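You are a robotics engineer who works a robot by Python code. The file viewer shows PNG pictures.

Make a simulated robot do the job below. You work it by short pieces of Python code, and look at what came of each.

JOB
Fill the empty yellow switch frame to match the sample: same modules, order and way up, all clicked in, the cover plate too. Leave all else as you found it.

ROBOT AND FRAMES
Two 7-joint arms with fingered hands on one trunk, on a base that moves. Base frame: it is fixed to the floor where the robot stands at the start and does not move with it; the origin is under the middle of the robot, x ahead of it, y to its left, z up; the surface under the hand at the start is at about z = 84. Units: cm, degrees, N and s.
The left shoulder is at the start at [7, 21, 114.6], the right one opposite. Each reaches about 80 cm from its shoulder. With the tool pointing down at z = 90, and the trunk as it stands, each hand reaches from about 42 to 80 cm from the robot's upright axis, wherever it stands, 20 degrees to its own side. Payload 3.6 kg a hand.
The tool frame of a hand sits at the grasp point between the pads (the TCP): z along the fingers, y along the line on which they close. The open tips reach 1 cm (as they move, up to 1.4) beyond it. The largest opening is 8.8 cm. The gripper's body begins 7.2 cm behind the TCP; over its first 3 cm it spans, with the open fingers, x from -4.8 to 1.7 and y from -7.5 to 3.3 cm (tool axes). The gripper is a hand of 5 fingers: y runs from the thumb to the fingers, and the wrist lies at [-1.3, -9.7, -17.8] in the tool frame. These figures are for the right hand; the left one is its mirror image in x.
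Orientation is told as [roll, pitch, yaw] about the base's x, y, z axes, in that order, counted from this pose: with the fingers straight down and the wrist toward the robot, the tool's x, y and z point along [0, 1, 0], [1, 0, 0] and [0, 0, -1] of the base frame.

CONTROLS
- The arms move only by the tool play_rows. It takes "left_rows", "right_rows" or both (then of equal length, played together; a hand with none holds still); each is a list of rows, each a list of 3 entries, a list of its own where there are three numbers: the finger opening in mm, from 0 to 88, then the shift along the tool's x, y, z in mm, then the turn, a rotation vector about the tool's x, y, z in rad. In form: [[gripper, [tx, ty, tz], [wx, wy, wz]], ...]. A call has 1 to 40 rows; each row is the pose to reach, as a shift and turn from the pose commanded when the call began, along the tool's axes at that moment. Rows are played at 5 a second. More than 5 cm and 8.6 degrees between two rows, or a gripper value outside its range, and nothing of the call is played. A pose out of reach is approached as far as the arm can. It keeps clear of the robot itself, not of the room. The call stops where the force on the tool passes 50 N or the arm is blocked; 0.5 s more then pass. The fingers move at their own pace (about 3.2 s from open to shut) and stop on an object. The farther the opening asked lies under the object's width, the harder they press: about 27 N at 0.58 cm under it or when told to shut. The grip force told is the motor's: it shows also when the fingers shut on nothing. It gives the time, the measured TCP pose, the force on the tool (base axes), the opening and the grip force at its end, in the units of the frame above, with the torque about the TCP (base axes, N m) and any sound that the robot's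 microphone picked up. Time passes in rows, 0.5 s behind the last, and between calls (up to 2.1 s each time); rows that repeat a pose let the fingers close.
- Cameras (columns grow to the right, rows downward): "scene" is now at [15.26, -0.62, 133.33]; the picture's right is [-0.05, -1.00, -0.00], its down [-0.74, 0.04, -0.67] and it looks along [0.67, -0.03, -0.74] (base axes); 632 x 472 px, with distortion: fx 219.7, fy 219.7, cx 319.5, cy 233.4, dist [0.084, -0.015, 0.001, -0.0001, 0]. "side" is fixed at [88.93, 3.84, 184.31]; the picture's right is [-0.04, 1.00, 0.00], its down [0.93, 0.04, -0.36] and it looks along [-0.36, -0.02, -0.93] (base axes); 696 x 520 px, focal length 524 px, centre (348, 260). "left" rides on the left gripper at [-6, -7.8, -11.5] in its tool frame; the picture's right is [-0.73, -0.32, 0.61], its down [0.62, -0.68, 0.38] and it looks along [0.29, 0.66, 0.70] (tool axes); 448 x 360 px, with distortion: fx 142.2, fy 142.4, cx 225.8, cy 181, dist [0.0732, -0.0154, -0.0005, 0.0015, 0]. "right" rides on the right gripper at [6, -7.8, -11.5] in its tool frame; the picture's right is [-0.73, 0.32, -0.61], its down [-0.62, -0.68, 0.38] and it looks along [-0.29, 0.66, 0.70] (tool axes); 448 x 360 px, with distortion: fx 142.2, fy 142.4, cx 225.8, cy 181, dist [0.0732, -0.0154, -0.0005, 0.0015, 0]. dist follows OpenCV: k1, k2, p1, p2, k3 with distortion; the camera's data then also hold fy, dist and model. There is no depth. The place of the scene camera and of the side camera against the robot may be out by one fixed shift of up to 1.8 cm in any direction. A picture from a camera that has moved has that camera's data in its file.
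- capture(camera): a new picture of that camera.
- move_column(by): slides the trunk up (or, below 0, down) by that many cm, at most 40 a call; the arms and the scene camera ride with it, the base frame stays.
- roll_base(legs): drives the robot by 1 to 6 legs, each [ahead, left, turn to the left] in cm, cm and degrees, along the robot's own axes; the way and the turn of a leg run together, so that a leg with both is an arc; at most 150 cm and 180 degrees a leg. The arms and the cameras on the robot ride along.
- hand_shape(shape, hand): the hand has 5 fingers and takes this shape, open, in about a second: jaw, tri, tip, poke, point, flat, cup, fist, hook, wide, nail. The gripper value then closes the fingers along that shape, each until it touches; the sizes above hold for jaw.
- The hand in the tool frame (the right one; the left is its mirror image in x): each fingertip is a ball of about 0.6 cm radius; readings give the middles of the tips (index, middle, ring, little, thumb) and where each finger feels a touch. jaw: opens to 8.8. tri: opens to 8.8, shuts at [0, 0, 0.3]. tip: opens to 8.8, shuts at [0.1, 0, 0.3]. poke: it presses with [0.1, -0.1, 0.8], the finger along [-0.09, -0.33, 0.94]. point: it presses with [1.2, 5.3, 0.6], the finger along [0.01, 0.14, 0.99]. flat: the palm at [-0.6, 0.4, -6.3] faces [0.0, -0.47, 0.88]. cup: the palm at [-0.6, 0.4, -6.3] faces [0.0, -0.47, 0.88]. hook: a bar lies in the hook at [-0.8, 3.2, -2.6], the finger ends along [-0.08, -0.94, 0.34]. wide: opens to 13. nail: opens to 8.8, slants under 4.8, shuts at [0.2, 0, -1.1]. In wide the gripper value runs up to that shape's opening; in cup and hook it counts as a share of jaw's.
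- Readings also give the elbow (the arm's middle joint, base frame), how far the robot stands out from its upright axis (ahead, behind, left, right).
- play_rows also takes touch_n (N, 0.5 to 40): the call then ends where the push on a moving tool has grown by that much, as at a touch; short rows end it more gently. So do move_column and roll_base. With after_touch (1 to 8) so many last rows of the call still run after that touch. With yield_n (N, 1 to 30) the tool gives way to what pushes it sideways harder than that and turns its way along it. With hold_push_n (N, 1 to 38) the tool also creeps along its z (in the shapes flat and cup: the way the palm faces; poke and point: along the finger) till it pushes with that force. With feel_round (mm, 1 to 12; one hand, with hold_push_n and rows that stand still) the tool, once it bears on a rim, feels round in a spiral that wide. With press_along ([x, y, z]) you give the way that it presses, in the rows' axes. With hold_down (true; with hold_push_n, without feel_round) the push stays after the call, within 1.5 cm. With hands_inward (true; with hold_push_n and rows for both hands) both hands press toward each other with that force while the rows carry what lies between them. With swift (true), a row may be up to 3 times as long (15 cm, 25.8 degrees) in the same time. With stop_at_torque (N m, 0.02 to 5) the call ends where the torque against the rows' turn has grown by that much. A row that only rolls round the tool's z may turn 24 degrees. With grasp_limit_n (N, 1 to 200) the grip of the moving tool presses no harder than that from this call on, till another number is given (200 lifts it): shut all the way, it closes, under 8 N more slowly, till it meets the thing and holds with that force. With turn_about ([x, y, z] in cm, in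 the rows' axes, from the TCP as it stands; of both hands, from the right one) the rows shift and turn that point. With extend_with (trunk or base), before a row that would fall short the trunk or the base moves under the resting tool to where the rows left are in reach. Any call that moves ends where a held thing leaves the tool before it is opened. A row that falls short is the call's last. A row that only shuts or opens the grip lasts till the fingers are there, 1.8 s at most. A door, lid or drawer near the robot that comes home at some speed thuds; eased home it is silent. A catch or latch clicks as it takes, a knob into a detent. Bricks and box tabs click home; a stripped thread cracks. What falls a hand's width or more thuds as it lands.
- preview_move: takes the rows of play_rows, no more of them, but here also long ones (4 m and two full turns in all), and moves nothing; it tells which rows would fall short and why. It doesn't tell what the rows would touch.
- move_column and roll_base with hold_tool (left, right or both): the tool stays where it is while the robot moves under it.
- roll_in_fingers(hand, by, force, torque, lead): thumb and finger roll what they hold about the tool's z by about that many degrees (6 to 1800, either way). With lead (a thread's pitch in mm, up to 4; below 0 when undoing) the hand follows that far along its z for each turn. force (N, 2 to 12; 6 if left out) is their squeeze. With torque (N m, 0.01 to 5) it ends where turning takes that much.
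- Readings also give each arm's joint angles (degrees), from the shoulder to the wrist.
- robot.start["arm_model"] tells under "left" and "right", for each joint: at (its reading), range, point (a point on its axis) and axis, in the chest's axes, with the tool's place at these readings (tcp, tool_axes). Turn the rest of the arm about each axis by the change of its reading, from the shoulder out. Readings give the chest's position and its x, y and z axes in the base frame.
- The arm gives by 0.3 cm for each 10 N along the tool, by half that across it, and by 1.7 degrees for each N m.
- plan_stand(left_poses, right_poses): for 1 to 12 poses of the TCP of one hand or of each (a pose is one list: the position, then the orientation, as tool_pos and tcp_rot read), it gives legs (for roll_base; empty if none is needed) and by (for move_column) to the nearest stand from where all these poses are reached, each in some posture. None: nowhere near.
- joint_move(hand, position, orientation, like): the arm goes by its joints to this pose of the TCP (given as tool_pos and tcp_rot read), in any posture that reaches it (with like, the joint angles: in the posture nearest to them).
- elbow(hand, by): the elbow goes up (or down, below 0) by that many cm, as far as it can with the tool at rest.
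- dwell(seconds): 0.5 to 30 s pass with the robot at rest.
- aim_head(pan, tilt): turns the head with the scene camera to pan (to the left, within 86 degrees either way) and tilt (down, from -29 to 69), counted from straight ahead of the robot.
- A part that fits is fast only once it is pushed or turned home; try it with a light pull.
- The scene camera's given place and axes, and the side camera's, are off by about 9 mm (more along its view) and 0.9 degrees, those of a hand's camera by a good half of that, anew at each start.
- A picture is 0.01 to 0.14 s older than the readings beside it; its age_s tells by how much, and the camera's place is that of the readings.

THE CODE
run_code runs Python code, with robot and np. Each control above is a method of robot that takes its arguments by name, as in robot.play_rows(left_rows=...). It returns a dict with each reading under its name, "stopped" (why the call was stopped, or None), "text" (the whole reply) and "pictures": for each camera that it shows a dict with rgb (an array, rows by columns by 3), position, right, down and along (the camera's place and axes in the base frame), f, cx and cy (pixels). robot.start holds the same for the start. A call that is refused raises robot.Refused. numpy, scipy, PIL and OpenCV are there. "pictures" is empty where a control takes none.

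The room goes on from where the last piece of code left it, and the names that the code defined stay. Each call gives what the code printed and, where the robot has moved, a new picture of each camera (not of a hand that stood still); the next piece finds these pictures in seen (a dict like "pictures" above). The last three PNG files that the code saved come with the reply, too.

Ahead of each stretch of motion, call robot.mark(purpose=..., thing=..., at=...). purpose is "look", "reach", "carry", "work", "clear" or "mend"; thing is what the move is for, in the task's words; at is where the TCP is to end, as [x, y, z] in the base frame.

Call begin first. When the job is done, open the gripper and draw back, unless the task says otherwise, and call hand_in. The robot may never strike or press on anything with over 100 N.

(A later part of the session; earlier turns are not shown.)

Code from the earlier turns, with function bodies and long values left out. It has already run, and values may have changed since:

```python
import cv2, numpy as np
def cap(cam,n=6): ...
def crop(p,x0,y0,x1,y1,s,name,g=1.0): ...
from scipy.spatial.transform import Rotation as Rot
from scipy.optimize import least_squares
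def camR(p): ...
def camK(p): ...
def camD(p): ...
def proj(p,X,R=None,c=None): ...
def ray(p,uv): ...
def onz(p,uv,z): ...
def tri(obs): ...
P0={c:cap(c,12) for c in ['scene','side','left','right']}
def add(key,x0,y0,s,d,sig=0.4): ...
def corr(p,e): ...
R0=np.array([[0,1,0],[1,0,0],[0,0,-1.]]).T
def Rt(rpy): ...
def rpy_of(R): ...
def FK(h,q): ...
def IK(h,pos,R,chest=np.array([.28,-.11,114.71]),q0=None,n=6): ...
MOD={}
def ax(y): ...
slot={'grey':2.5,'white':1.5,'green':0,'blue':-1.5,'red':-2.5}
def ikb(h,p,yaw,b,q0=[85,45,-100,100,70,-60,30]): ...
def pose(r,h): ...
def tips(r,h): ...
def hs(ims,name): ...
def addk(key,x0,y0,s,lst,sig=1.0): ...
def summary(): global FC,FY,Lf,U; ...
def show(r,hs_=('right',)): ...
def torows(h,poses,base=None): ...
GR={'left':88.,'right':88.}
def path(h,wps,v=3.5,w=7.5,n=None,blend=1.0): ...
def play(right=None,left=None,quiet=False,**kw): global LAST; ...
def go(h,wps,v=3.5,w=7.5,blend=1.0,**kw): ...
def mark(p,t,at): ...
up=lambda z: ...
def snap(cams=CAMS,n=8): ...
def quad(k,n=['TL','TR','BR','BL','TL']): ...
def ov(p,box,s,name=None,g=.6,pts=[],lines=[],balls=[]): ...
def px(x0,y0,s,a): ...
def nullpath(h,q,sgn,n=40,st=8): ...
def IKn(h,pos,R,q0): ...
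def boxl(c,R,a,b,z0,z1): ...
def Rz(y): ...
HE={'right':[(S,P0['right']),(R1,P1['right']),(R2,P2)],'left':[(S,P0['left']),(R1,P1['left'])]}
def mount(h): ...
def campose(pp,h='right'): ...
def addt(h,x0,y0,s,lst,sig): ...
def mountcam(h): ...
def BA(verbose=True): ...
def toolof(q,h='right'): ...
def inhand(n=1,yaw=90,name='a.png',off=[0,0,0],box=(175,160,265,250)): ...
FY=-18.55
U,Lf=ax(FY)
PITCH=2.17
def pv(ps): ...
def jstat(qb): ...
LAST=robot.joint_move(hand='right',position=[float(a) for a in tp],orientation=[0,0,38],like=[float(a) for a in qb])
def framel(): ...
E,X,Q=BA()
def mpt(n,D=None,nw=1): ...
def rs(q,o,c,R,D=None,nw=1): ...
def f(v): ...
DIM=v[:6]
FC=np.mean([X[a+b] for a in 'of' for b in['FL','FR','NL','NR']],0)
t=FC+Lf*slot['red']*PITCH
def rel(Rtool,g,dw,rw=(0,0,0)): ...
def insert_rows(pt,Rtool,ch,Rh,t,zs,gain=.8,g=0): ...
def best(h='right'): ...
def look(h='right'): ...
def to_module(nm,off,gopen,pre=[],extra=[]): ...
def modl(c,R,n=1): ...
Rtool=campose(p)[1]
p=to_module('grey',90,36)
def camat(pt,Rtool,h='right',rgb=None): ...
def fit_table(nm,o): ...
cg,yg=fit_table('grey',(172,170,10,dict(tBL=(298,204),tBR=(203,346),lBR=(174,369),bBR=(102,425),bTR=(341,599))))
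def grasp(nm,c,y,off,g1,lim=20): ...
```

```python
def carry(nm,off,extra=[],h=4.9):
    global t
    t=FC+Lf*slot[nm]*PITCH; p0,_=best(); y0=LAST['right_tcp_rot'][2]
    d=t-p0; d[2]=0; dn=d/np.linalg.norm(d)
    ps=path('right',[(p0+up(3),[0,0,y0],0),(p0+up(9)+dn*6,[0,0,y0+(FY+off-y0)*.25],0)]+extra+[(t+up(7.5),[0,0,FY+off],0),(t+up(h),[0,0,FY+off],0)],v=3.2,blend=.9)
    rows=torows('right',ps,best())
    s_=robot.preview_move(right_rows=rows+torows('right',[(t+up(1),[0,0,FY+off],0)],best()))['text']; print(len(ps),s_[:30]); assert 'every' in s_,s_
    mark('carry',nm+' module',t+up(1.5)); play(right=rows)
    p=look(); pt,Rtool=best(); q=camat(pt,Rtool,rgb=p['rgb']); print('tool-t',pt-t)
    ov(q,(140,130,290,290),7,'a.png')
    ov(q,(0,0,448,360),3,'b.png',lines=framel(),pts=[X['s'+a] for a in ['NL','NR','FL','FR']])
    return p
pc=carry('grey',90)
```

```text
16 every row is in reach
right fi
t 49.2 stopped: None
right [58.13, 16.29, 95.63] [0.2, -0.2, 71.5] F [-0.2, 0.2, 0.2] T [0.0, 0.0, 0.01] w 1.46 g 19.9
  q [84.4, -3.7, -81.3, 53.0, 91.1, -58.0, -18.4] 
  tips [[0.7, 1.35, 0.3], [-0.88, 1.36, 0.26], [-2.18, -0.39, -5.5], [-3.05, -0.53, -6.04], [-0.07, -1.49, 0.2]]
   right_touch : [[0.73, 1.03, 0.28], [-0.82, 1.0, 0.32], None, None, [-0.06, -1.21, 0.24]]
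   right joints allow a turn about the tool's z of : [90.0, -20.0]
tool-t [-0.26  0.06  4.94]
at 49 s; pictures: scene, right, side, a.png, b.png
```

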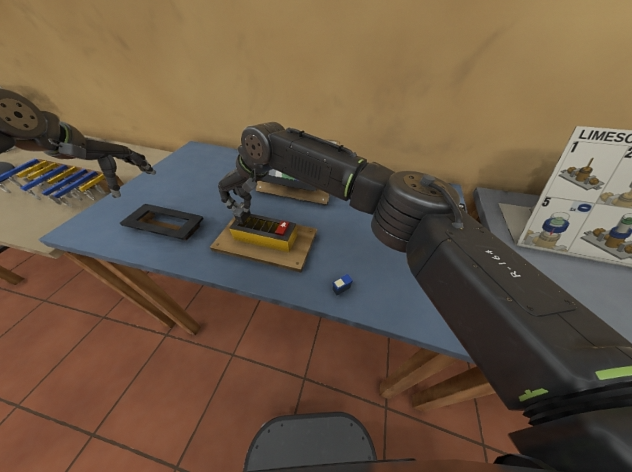

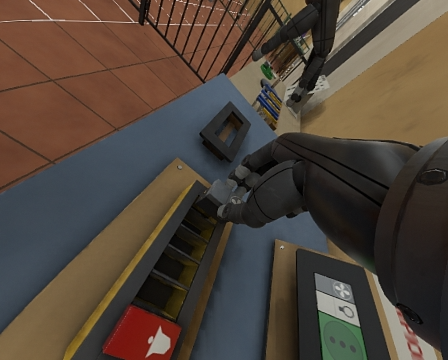

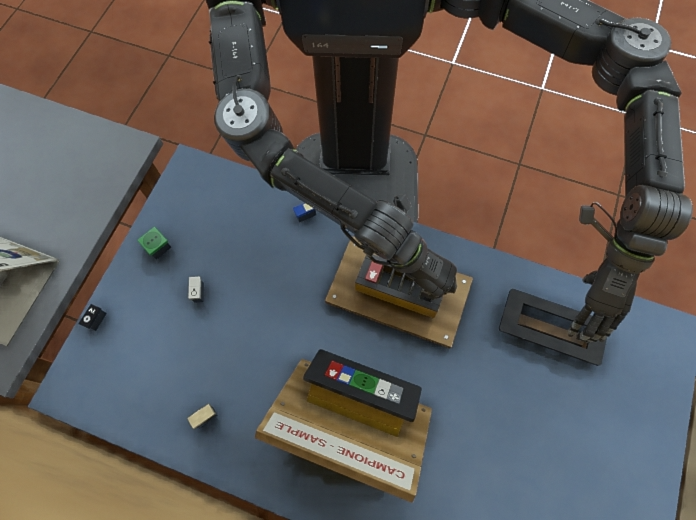

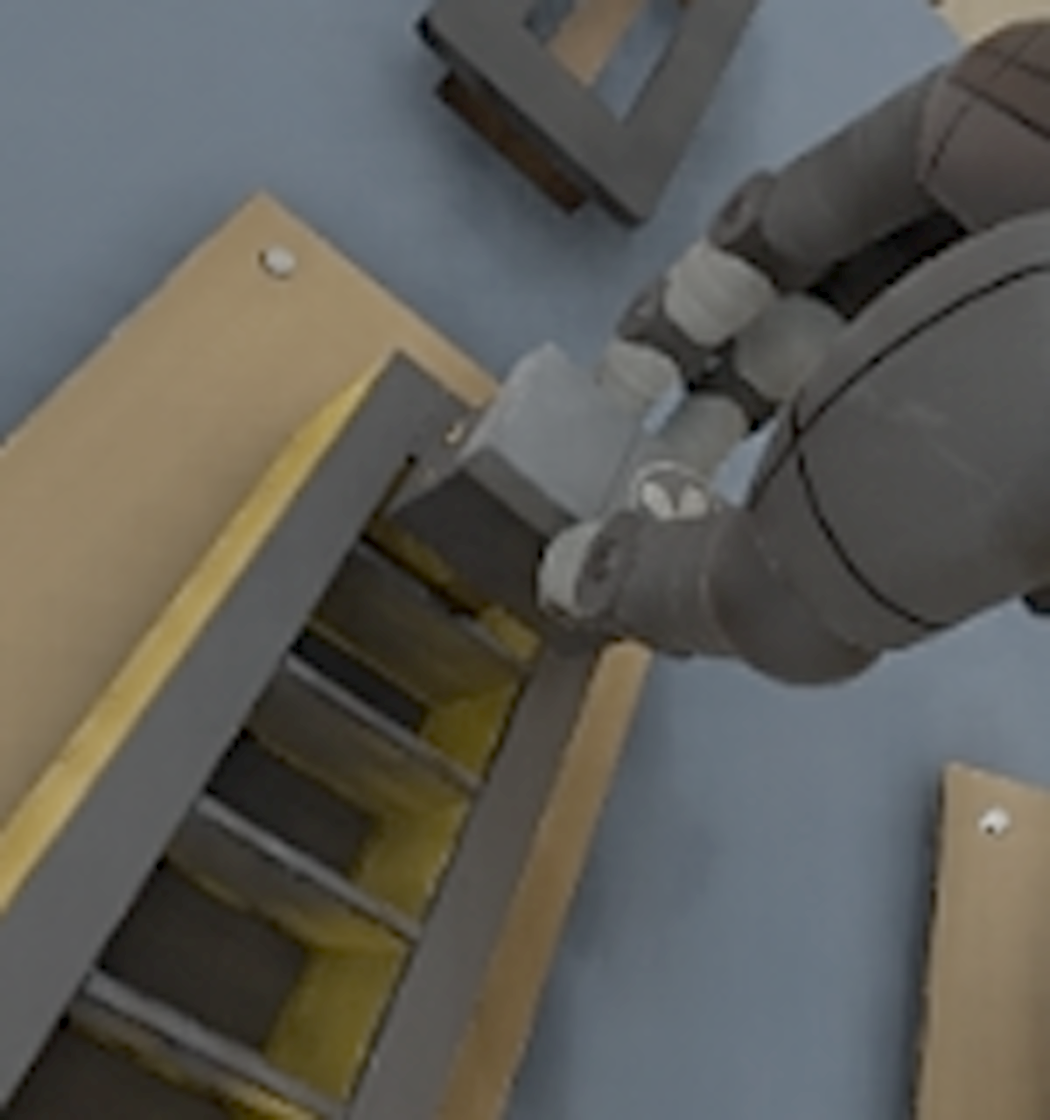

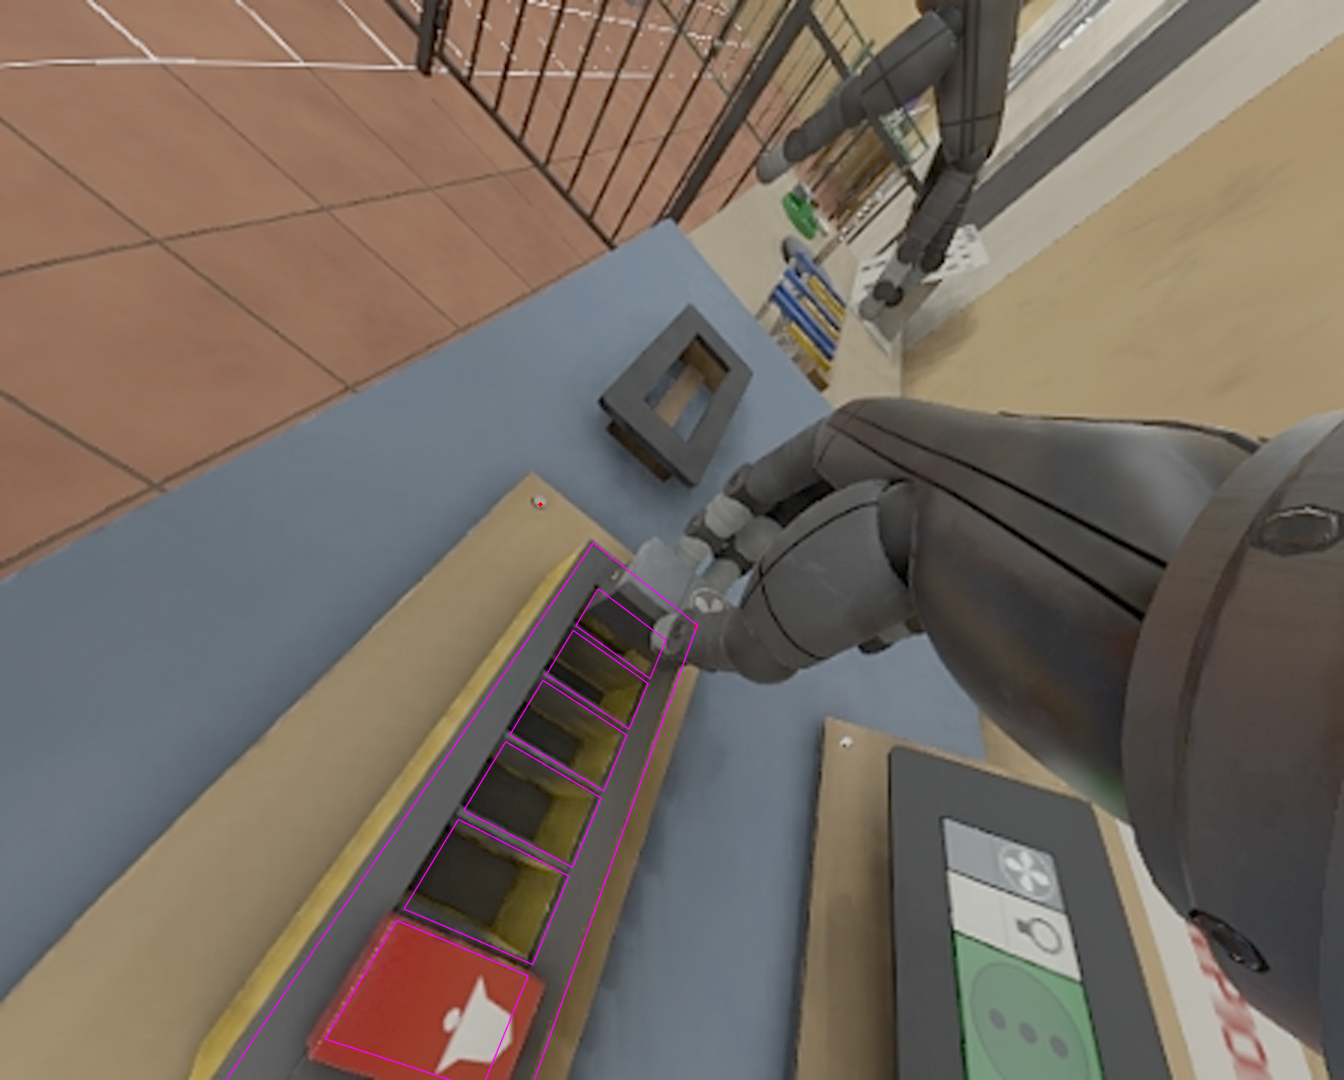

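```python
def fpt(n):
    if n[0]=='d': return FC+U*(1.97 if n[1]=='F' else -1.97)+Lf*PITCH*(int(n[2])-3)   # d?1..d?5 from right to left
    return X[n]
def fit_tool(obs,h='right'):
    pt,Rtool=best(h)
    def P_(v): return pt+v[:3],Rot.from_rotvec(np.radians(v[3:])).as_matrix()@Rtool
    def f(v):
        q=camat(*P_(v),h)
        return np.r_[np.concatenate([proj(q,fpt(n))[0]-px(*o[:3],a) for o in obs for n,a in o[3].items()])/.4,v/[.1,.1,.1,.15,.15,.15]]
    s=least_squares(f,np.zeros(6),loss='soft_l1',f_scale=2); print('tool corr',s.x,'res',s.fun[:-6]*.4); return P_(s.x)
def fit_hand(o,off,pt,Rtool,nw=1,z0=0.03):
    q=camat(pt,Rtool); T=LAST['right_touch']; ym=((T[0][1]+T[1][1])/2+T[4][1])/2
    def P_(v): return pt+Rtool@v[:3],Rtool@Rot.from_rotvec(np.radians(v[3:])).as_matrix()@R0.T@Rz(-off)
    s=least_squares(lambda v:np.r_[rs(q,o,*P_(v),nw=nw),(v[:3]-[0,ym+.04,z0])/[.2,.06,.08],v[3:]/[2,1,2]],np.zeros(6))
    ch,Rh=P_(s.x); print('in hand',s.x,'rms',np.sqrt(np.mean(s.fun**2)))
    print('top',(ch-t)@Rz(FY),'bottom',(ch+Rh@[0,0,-DIM[5]]-t)@Rz(FY),'rot',Rot.from_matrix(Rz(FY).T@Rh).as_euler('xyz',degrees=True))
    return ch,Rh
pt,Rtool=fit_tool([(140,130,7,dict(fNL=(399,350),oNL=(410,453),sNL=(279,260),bNL=(261,188),mNL=(995,821),dN5=(358,541),dF5=(526,671),dN4=(287,656),dF4=(478,787),dN3=(199,797),dF3=(419,934),dN2=(88,981),dF2=(343,1115)))])
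ch,Rh=fit_hand((182,162,10,dict(tBL=(362,162),tBR=(275,308),lBR=(232,335),bBR=(126,411),bTR=(385,619),lBL=(320,192))),90,pt,Rtool)
ch,Rh=fit_hand((140,130,7,dict(tBL=(552,342),tBR=(490,445),lBR=(459,464),bBR=(385,516),bTR=(566,660))),90,pt,Rtool)
q=camat(pt,Rtool,rgb=pc['rgb'])
hs([ov(q,(182,162,254,242),10,g=.5),ov(q,(182,162,254,242),10,g=.5,lines=modl(ch,Rh)+framel())],'a.png')
```

```text
tool corr [ 0.12 -0.13 -0.01  0.02 -0.17  0.16] res [-0.04  0.12  0.2   0.34 -0.05 -0.1  -0.05 -0.29  0.48 -0.39 -0.46  0.61  0.54  0.   -0.4   0.47  0.28  0.33 -0.25  0.35  0.1  -0.13 -0.15 -0.62
  0.26 -0.43]
in hand [ 0.   -0.07  0.06  0.1   0.47  1.95] rms 0.3808907377929705
top [-0.11 -0.18  4.87] bottom [-0.14 -0.17  1.32] rot [ 0.14  0.49 -1.68]
in hand [-0.08 -0.09  0.07 -0.01  0.58  1.75] rms 0.4010299524862905
top [-0.04 -0.2   4.86] bottom [-0.07 -0.19  1.31] rot [ 0.25  0.61 -1.49]
at 49 s; pictures: a.png
```

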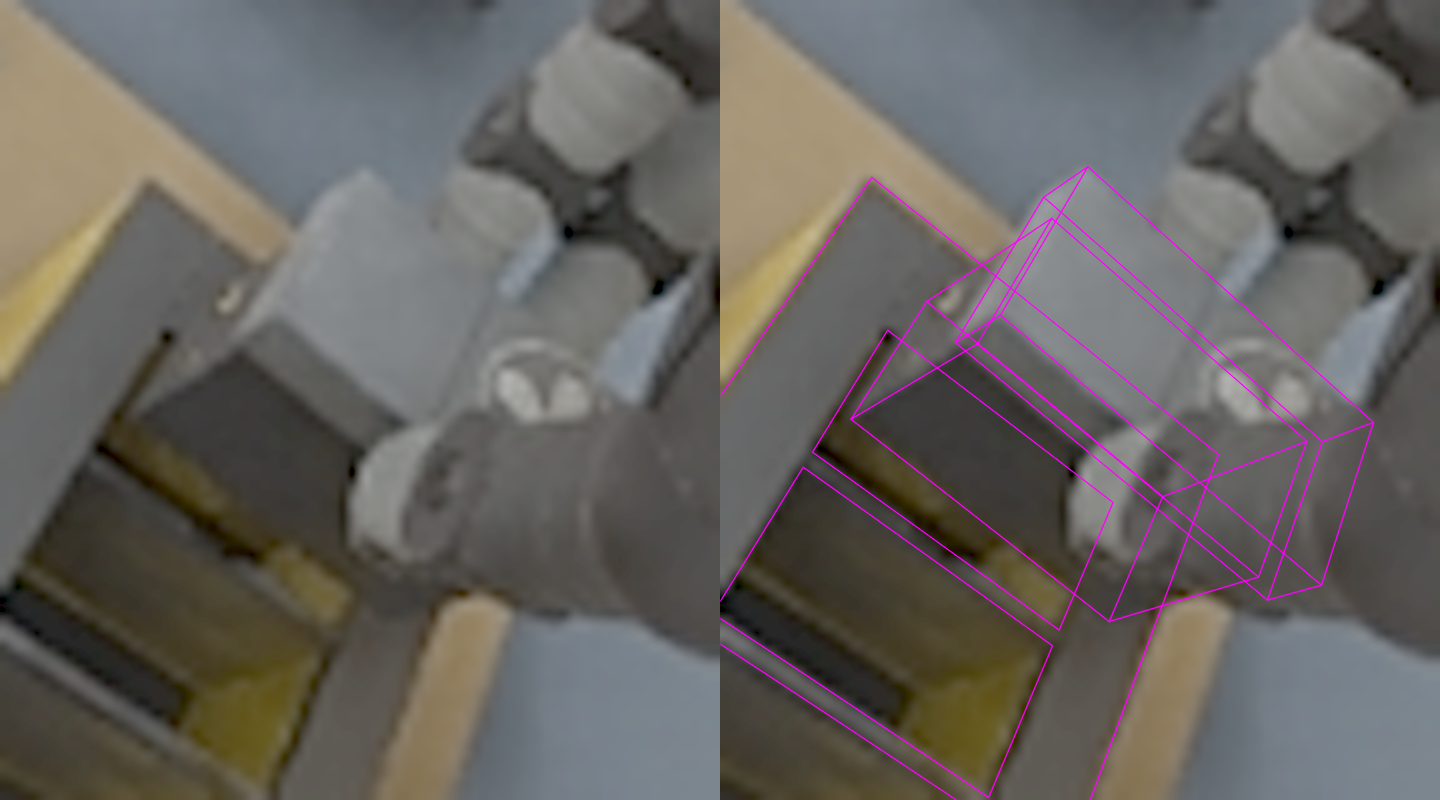

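```python
def insert(nm,pt,Rtool,ch,Rh,deep=-2.45,tn=8):
    mark('carry',nm+' module',t+up(1.3))
    z0=(ch+Rh@[0,0,-DIM[5]]-t)[2]
    zs=[z0*.7,z0*.42,z0*.2,0,-.2]+list(np.linspace(-.5,deep,7))
    play(right=insert_rows(pt,Rtool,ch,Rh,t,zs),touch_n=tn)
    p=look(); print('tool-t',best()[0]-t); ov(p,(150,140,280,270),7,'a.png'); return p
p=insert('grey',pt,Rtool,ch,Rh)
```

```text
t 52.2 stopped: stopped in row 12 (right hand): the force on the tool changed by as much as was asked; the commanded pose now lies on the row's line, as far along as the tool got
right [58.44, 16.36, 92.51] [-0.4, 0.2, 72.6] F [-0.9, 0.9, 0.5] T [0.0, 0.01, 0.01] w 1.46 g 19.8
  q [83.0, -5.3, -85.1, 49.5, 93.8, -54.7, -22.4] 
  tips [[0.7, 1.35, 0.3], [-0.88, 1.36, 0.26], [-2.18, -0.39, -5.5], [-3.05, -0.53, -6.04], [-0.07, -1.49, 0.2]]
   right_touch : [[0.78, 1.05, 0.27], [-0.87, 0.96, 0.32], None, None, [-0.09, -1.17, 0.22]]
   right joints allow a turn about the tool's z of : [90.0, -20.0]
   stopped in row 12 (right hand) : the force on the tool changed by as much as was asked; the commanded pose now lies on the row's line, as far along as the tool got
tool-t [0.02 0.16 1.91]
at 52 s; pictures: scene, right, side, a.png
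```

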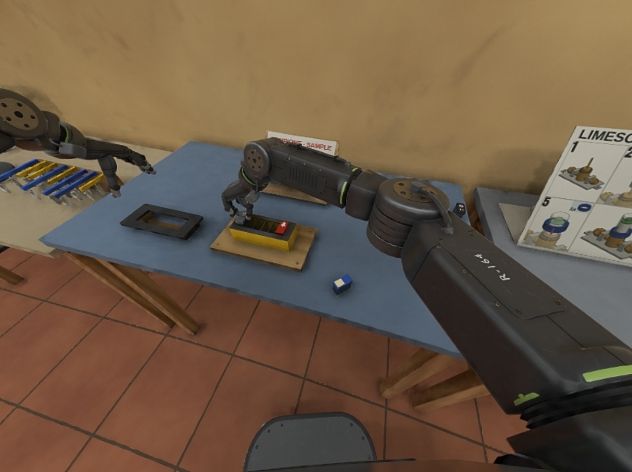

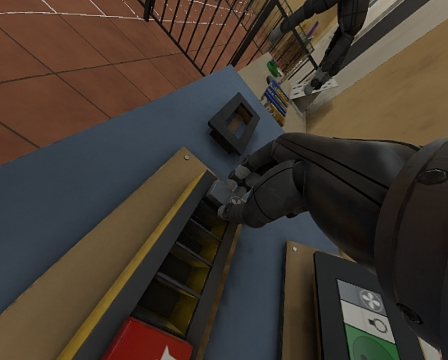

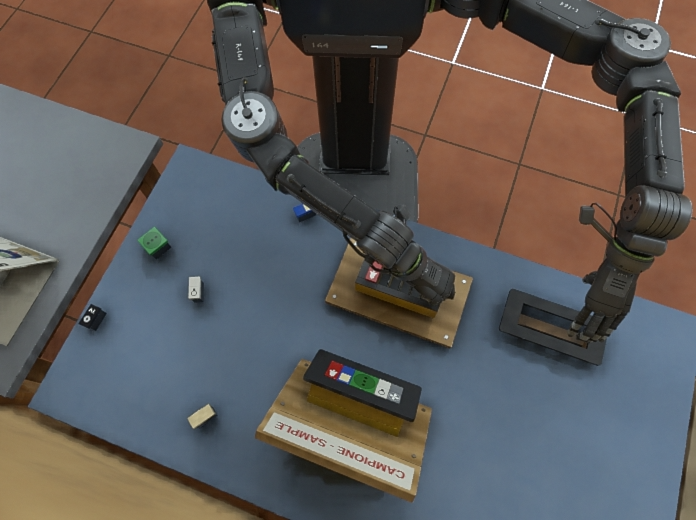

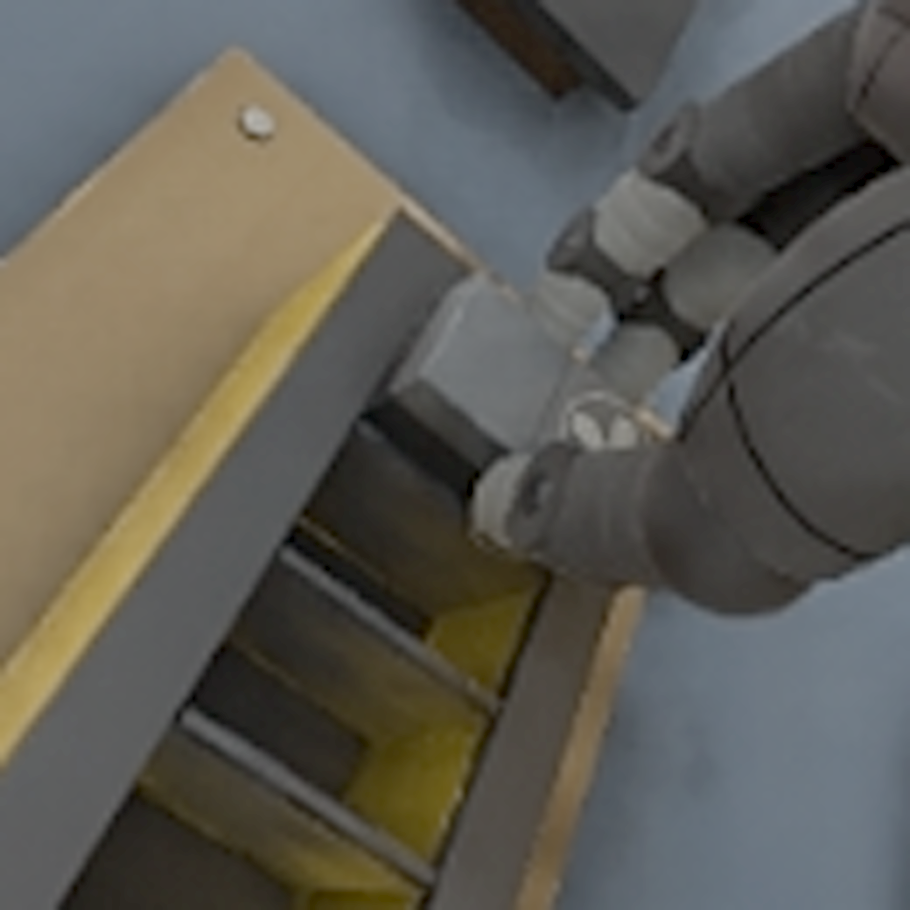

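```python
def press(nm,gopen,rise=1.35,F=33):
    pt,Rtool=best(); d=(t-pt)*[.6,.6,0]
    mark('work',nm+' module',t+up(1.75))
    play(right=[rel(Rtool,gopen,[0,0,0]),rel(Rtool,gopen,up(.4)),rel(Rtool,gopen,d+up(rise-.3)),rel(Rtool,gopen-3,d+up(rise)),rel(Rtool,0,d+up(rise))],grasp_limit_n=18,quiet=True)
    p=look(); pt,Rtool=best(); a=ov(p,(150,140,280,270),5); print('over',pt-t,LAST['right_width'],LAST['right_ft_force'],LAST.get('heard'))
    assert LAST['right_width']<.8
    dz=(pt-t)[2]-1.75+1.9
    play(right=[rel(Rtool,0,up(-z)) for z in np.linspace(.25,dz,int(dz/.2))],touch_n=F)
    p=look(); print('tool-t',best()[0]-t); hs([a,ov(p,(150,140,280,270),5)],'a.png'); return p
p=press('grey',27)
```

```text
over [0.05 0.07 3.29] 0.0 [0.5, -0.1, -0.4] None
t 61.0 stopped: stopped in row 17 (right hand): the force on the tool changed by as much as was asked; the commanded pose now lies on the row's line, as far along as the tool got
right [58.33, 16.6, 92.45] [-0.4, -0.3, 72.4] F [-1.2, 0.2, 4.3] T [-0.02, 0.04, 0.02] w 0.0 g 18.0
  q [82.2, -5.2, -83.8, 49.7, 92.5, -54.7, -22.3] 
  tips [[0.51, -0.26, 0.21], [-0.9, 0.02, 0.22], [-2.08, -0.47, -5.5], [-3.07, -0.5, -6.03], [-0.08, 0.08, -0.02]]
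   right joints allow a turn about the tool's z of : [90.0, -20.0]
   heard : snap
   stopped in row 17 (right hand) : the force on the tool changed by as much as was asked; the commanded pose now lies on the row's line, as far along as the tool got
tool-t [-0.01  0.38  1.8 ]
at 61 s; pictures: scene, right, side, a.png
```

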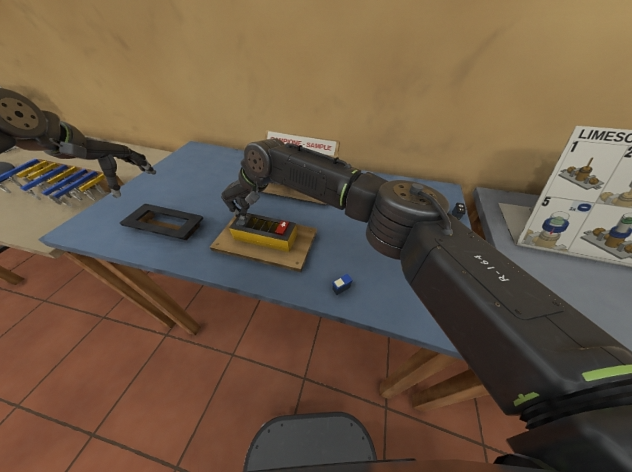

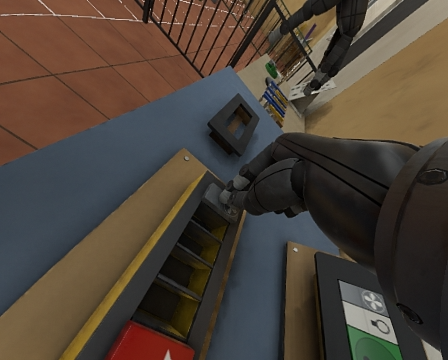

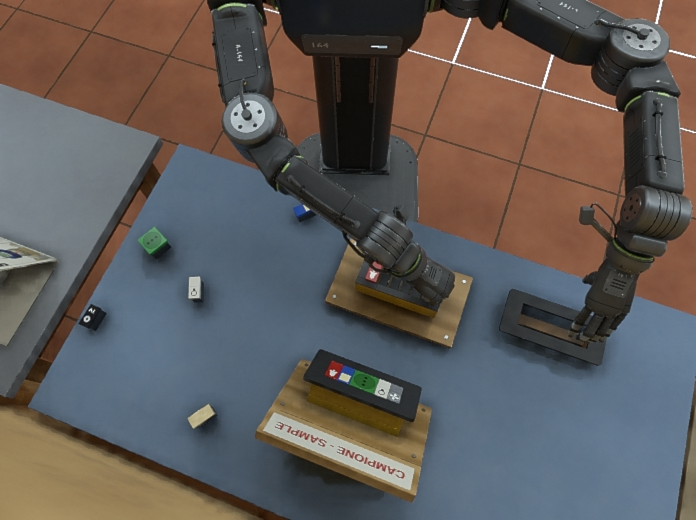

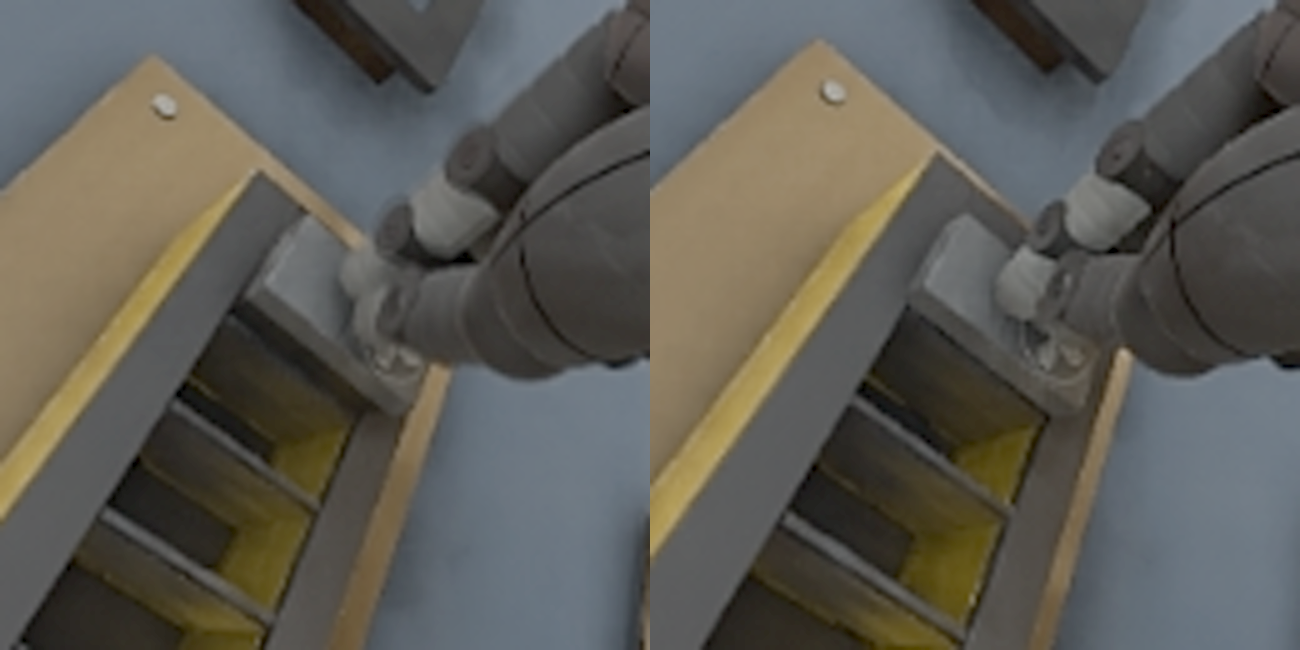

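```python
p=to_module('white',90,36)
ov(p,(0,180,300,360),4,'b.png',g=.5)
sd=cap('side'); sc=cap('scene')
hs([ov(P0['side'],(180,270,210,310),16,g=.4),ov(sc,(326,266,356,300),16,g=.4),ov(sd,(345,365,385,400),16,g=.7)],'c.png')
```

```text
18 every row is in reach
right fingertips at the last pose, as now bent (base frame): [[57.2, 13.9, 91.2], [58.6, 13.6, 91.
t 65.7 stopped: None
right [58.48, -29.16, 91.1] [0.0, 0.8, 94.9] F [0.8, 0.6, -0.5] T [0.01, 0.0, 0.0] w 3.58 g 0.1
  q [91.3, 42.9, -105.5, 52.4, 136.8, -78.9, -93.9] 
  tips [[0.84, 2.27, 0.36], [-0.77, 2.26, 0.32], [-2.08, -0.64, -4.71], [-2.96, -0.72, -5.22], [0.02, -2.4, 0.18]]
   right joints allow a turn about the tool's z of : [60.0, 0.0]
at 66 s; pictures: scene, right, side, a.png, b.png, c.png
```

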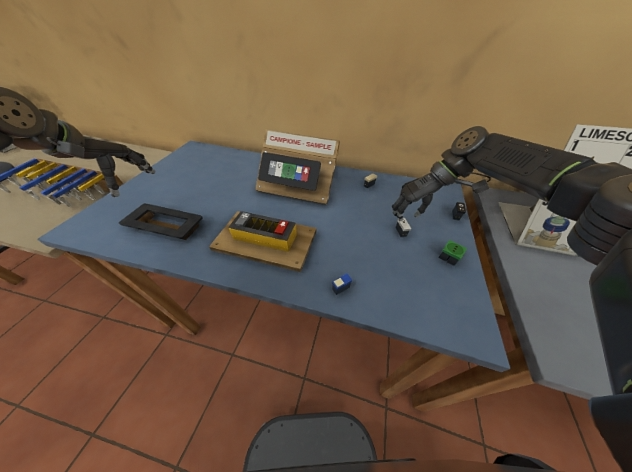

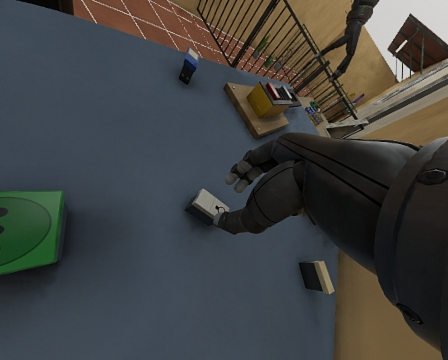

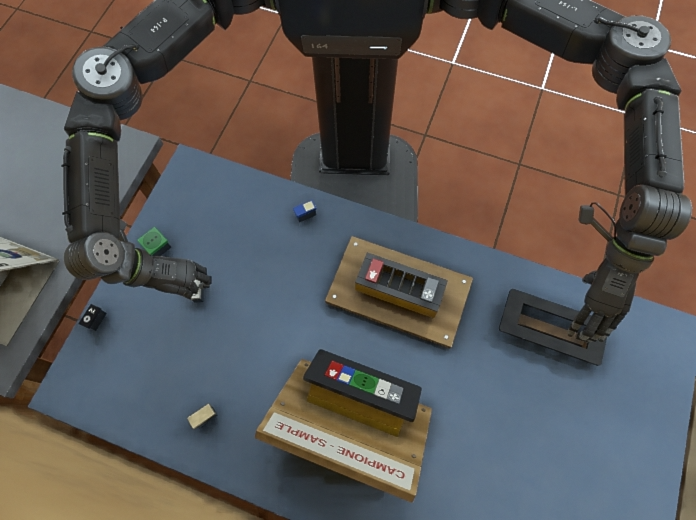

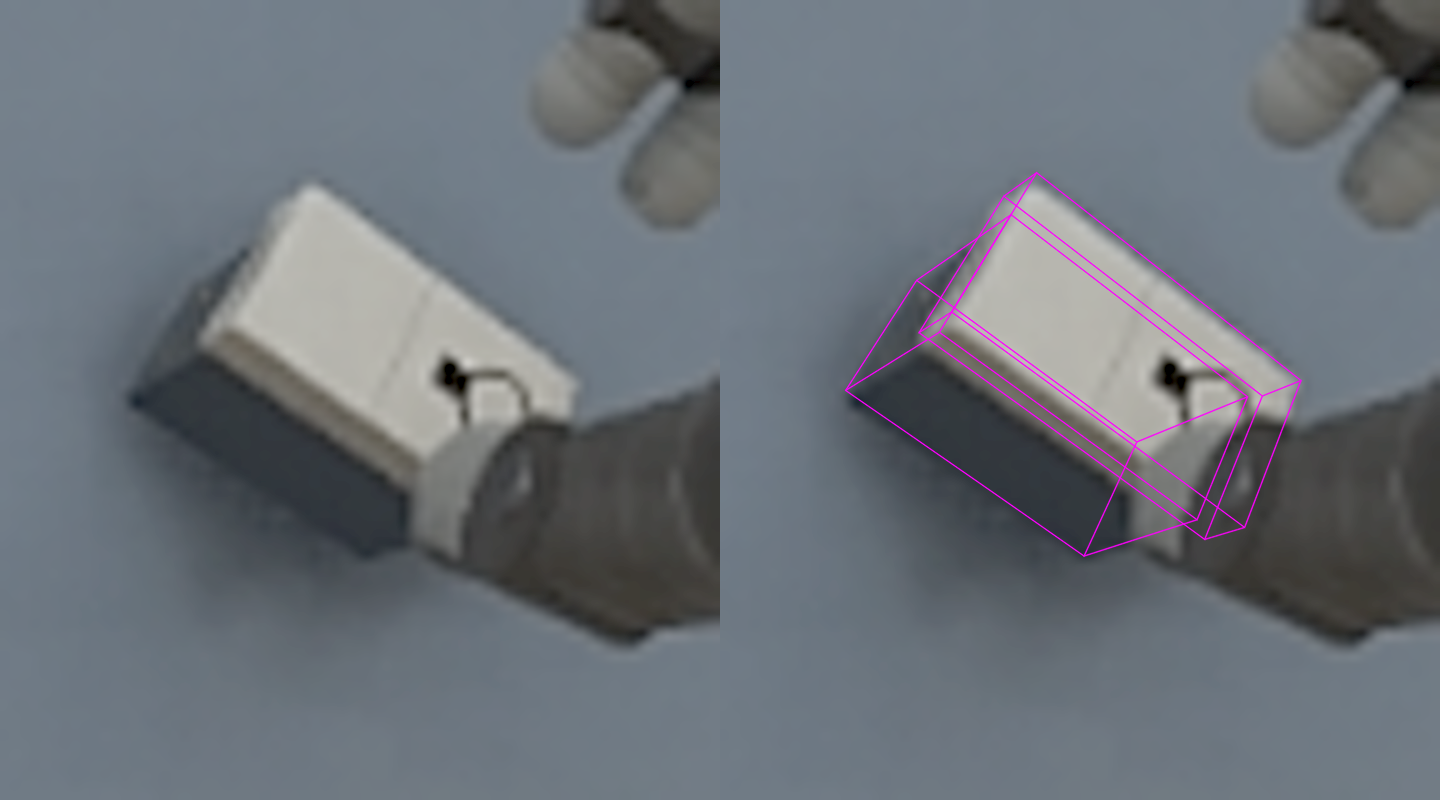

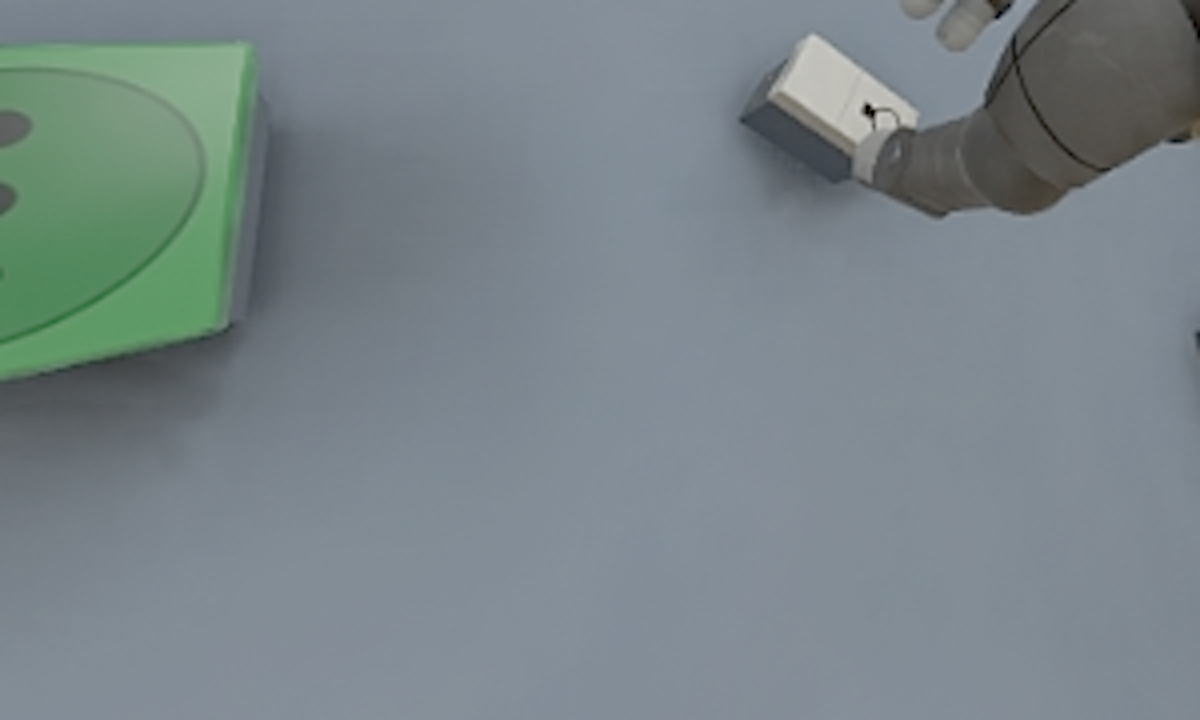

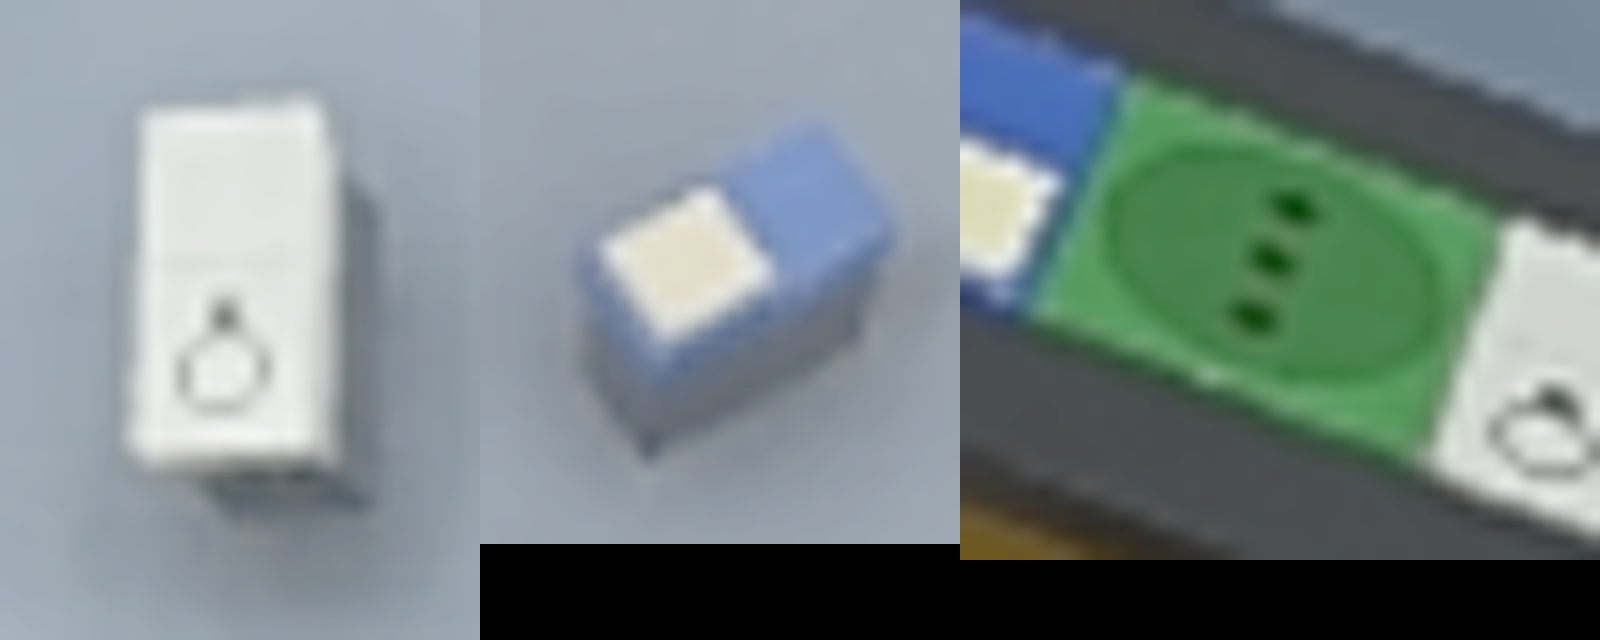

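```python
cw,yw=fit_table('white',(172,170,10,dict(tBL=(314,177),tBR=(230,322),lBR=(198,345),bBR=(125,402),bTR=(367,558),tTL=(582,382))))
pg=grasp('white',cw,yw,90,33)
for b in [(0,0,0,0),(0,0,0,8),(0,0,0,15)]:
    print(b,ikb('right',MOD['green'][0],135,b),ikb('right',MOD['green'][0]+up(5),135,b),ikb('right',FC+up(6),FY,b))
```

```text
fit [ 58.5  -29.07  87.82   6.34] was [ 58.45 -29.02  87.81] 5.078461956974704 rms 0.3667158657097674 tool [ 58.48 -29.16  91.07]
t 68.9 stopped: None
right [58.56, -29.22, 87.73] [0.0, -0.2, 96.4] F [0.1, -0.2, 1.1] T [0.0, 0.0, 0.01] w 1.57 g 20.1
  q [86.5, 40.9, -103.8, 47.9, 136.9, -79.0, -98.7] 
  tips [[0.78, 1.42, 0.29], [-0.67, 1.32, 0.33], [-2.07, -0.65, -5.15], [-3.06, -0.8, -5.53], [-0.04, -1.42, 0.19]]
   left_mean force : [-0.16, 0.22, -0.22]
   right_mean force : [-0.08, 0.07, -0.2]
   right_touch : [[0.78, 1.01, 0.25], [-0.57, 1.05, 0.35], None, None, [0.05, -1.13, 0.14]]
   right joints allow a turn about the tool's z of : [60.0, 0.0]
tool-c [ 0.04 -0.22 -0.1 ]
(0, 0, 0, 0) (2.84, array([ 109.,   48., -147.,   67.,  149.,  -81., -140.])) (4.5, array([ 117.,   51., -147.,   74.,  146.,  -81., -135.])) (0.01, array([ 111.,  -13., -121.,   69.,   85.,  -71.,  102.]))
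(0, 0, 0, 8) (1.32, array([  94.,   41., -147.,   53.,  155.,  -81., -149.])) (2.08, array([ 103.,   45., -147.,   62.,  151.,  -81., -144.])) (0.01, array([  99.,  -13., -120.,   67.,   73.,  -71.,  106.]))
(0, 0, 0, 15) (1.38, array([  80.,   35., -147.,   38.,  162.,  -81., -156.])) (1.2, array([  90.,   39., -147.,   48.,  157.,  -81., -151.])) (0.01, array([  85.,  -13., -117.,   60.,   60.,  -71.,  106.]))
at 69 s; pictures: scene, right, side, a.png
```

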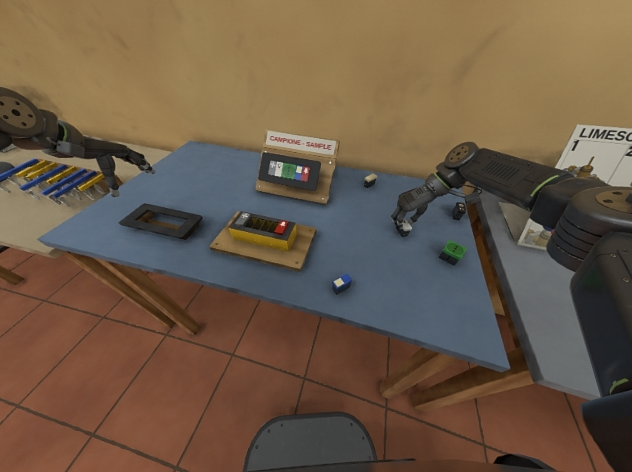

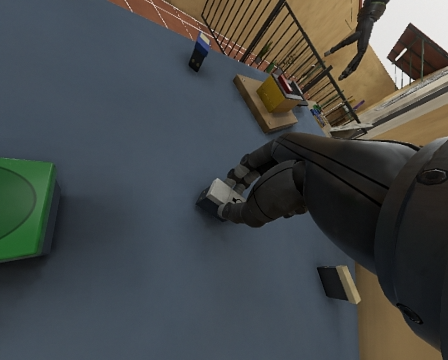

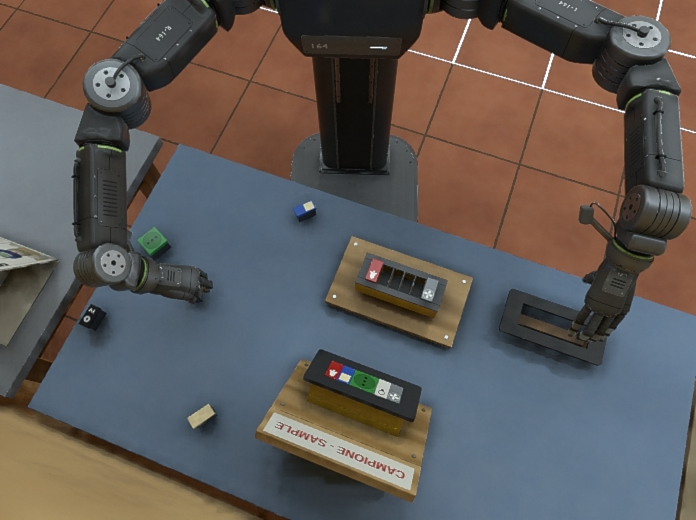

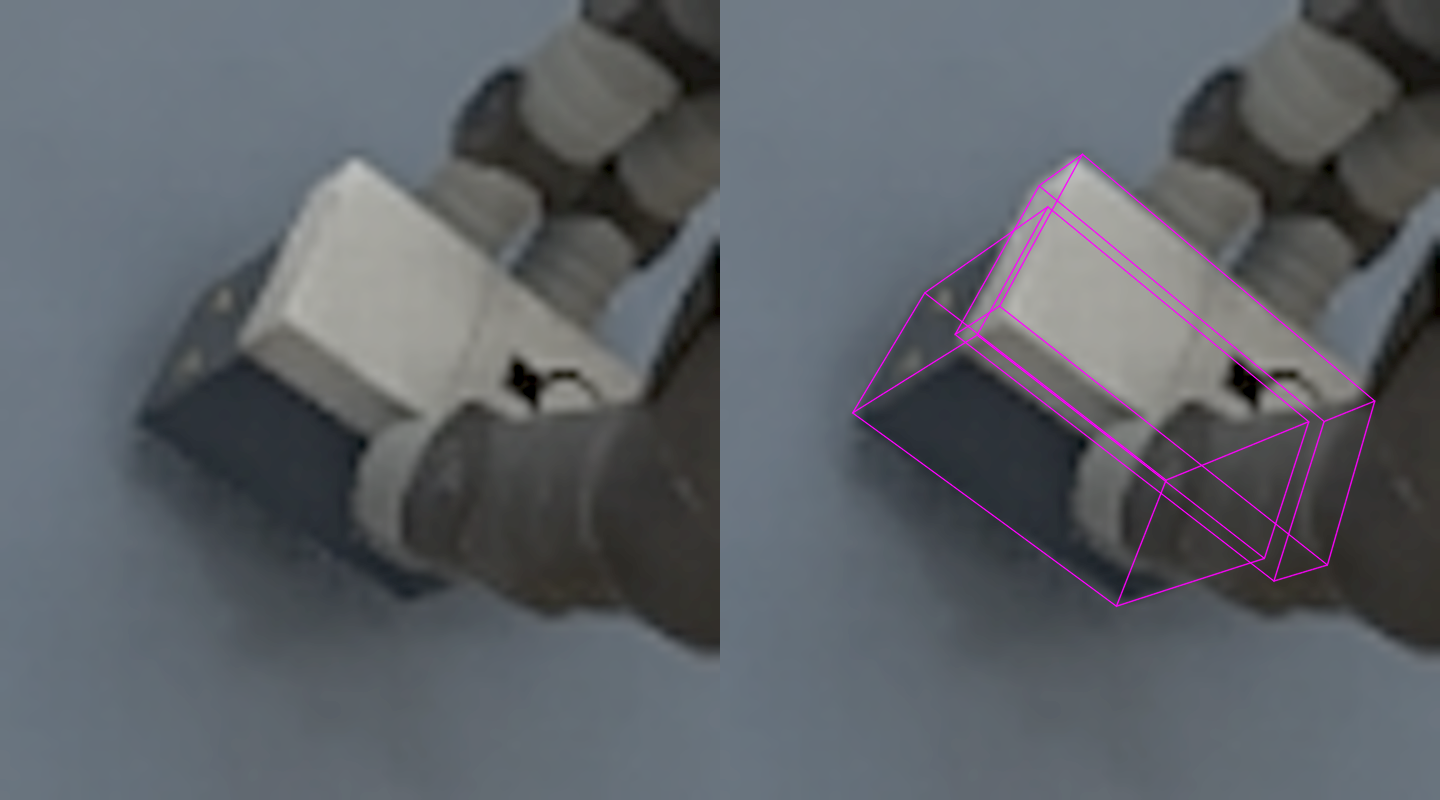

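```python
pc=carry('white',90,h=5.2)
```

```text
19 every row is in reach
right fi
t 74.1 stopped: None
right [57.52, 14.24, 95.77] [0.1, 0.1, 71.7] F [-0.2, -0.4, -0.3] T [0.01, 0.01, 0.0] w 1.49 g 19.9
  q [101.5, -1.1, -112.9, 60.0, 126.0, -41.4, -23.2] 
  tips [[0.63, 1.43, 0.3], [-0.74, 1.36, 0.23], [-2.11, -0.31, -5.6], [-3.01, -0.51, -6.02], [0.05, -1.5, 0.23]]
   right_touch : [[0.73, 1.11, 0.28], [-0.7, 1.0, 0.24], None, None, [0.1, -1.17, 0.22]]
   right joints allow a turn about the tool's z of : [40.0, -30.0]
tool-t [-0.19  0.07  5.2 ]
at 74 s; pictures: scene, right, side, a.png, b.png
```

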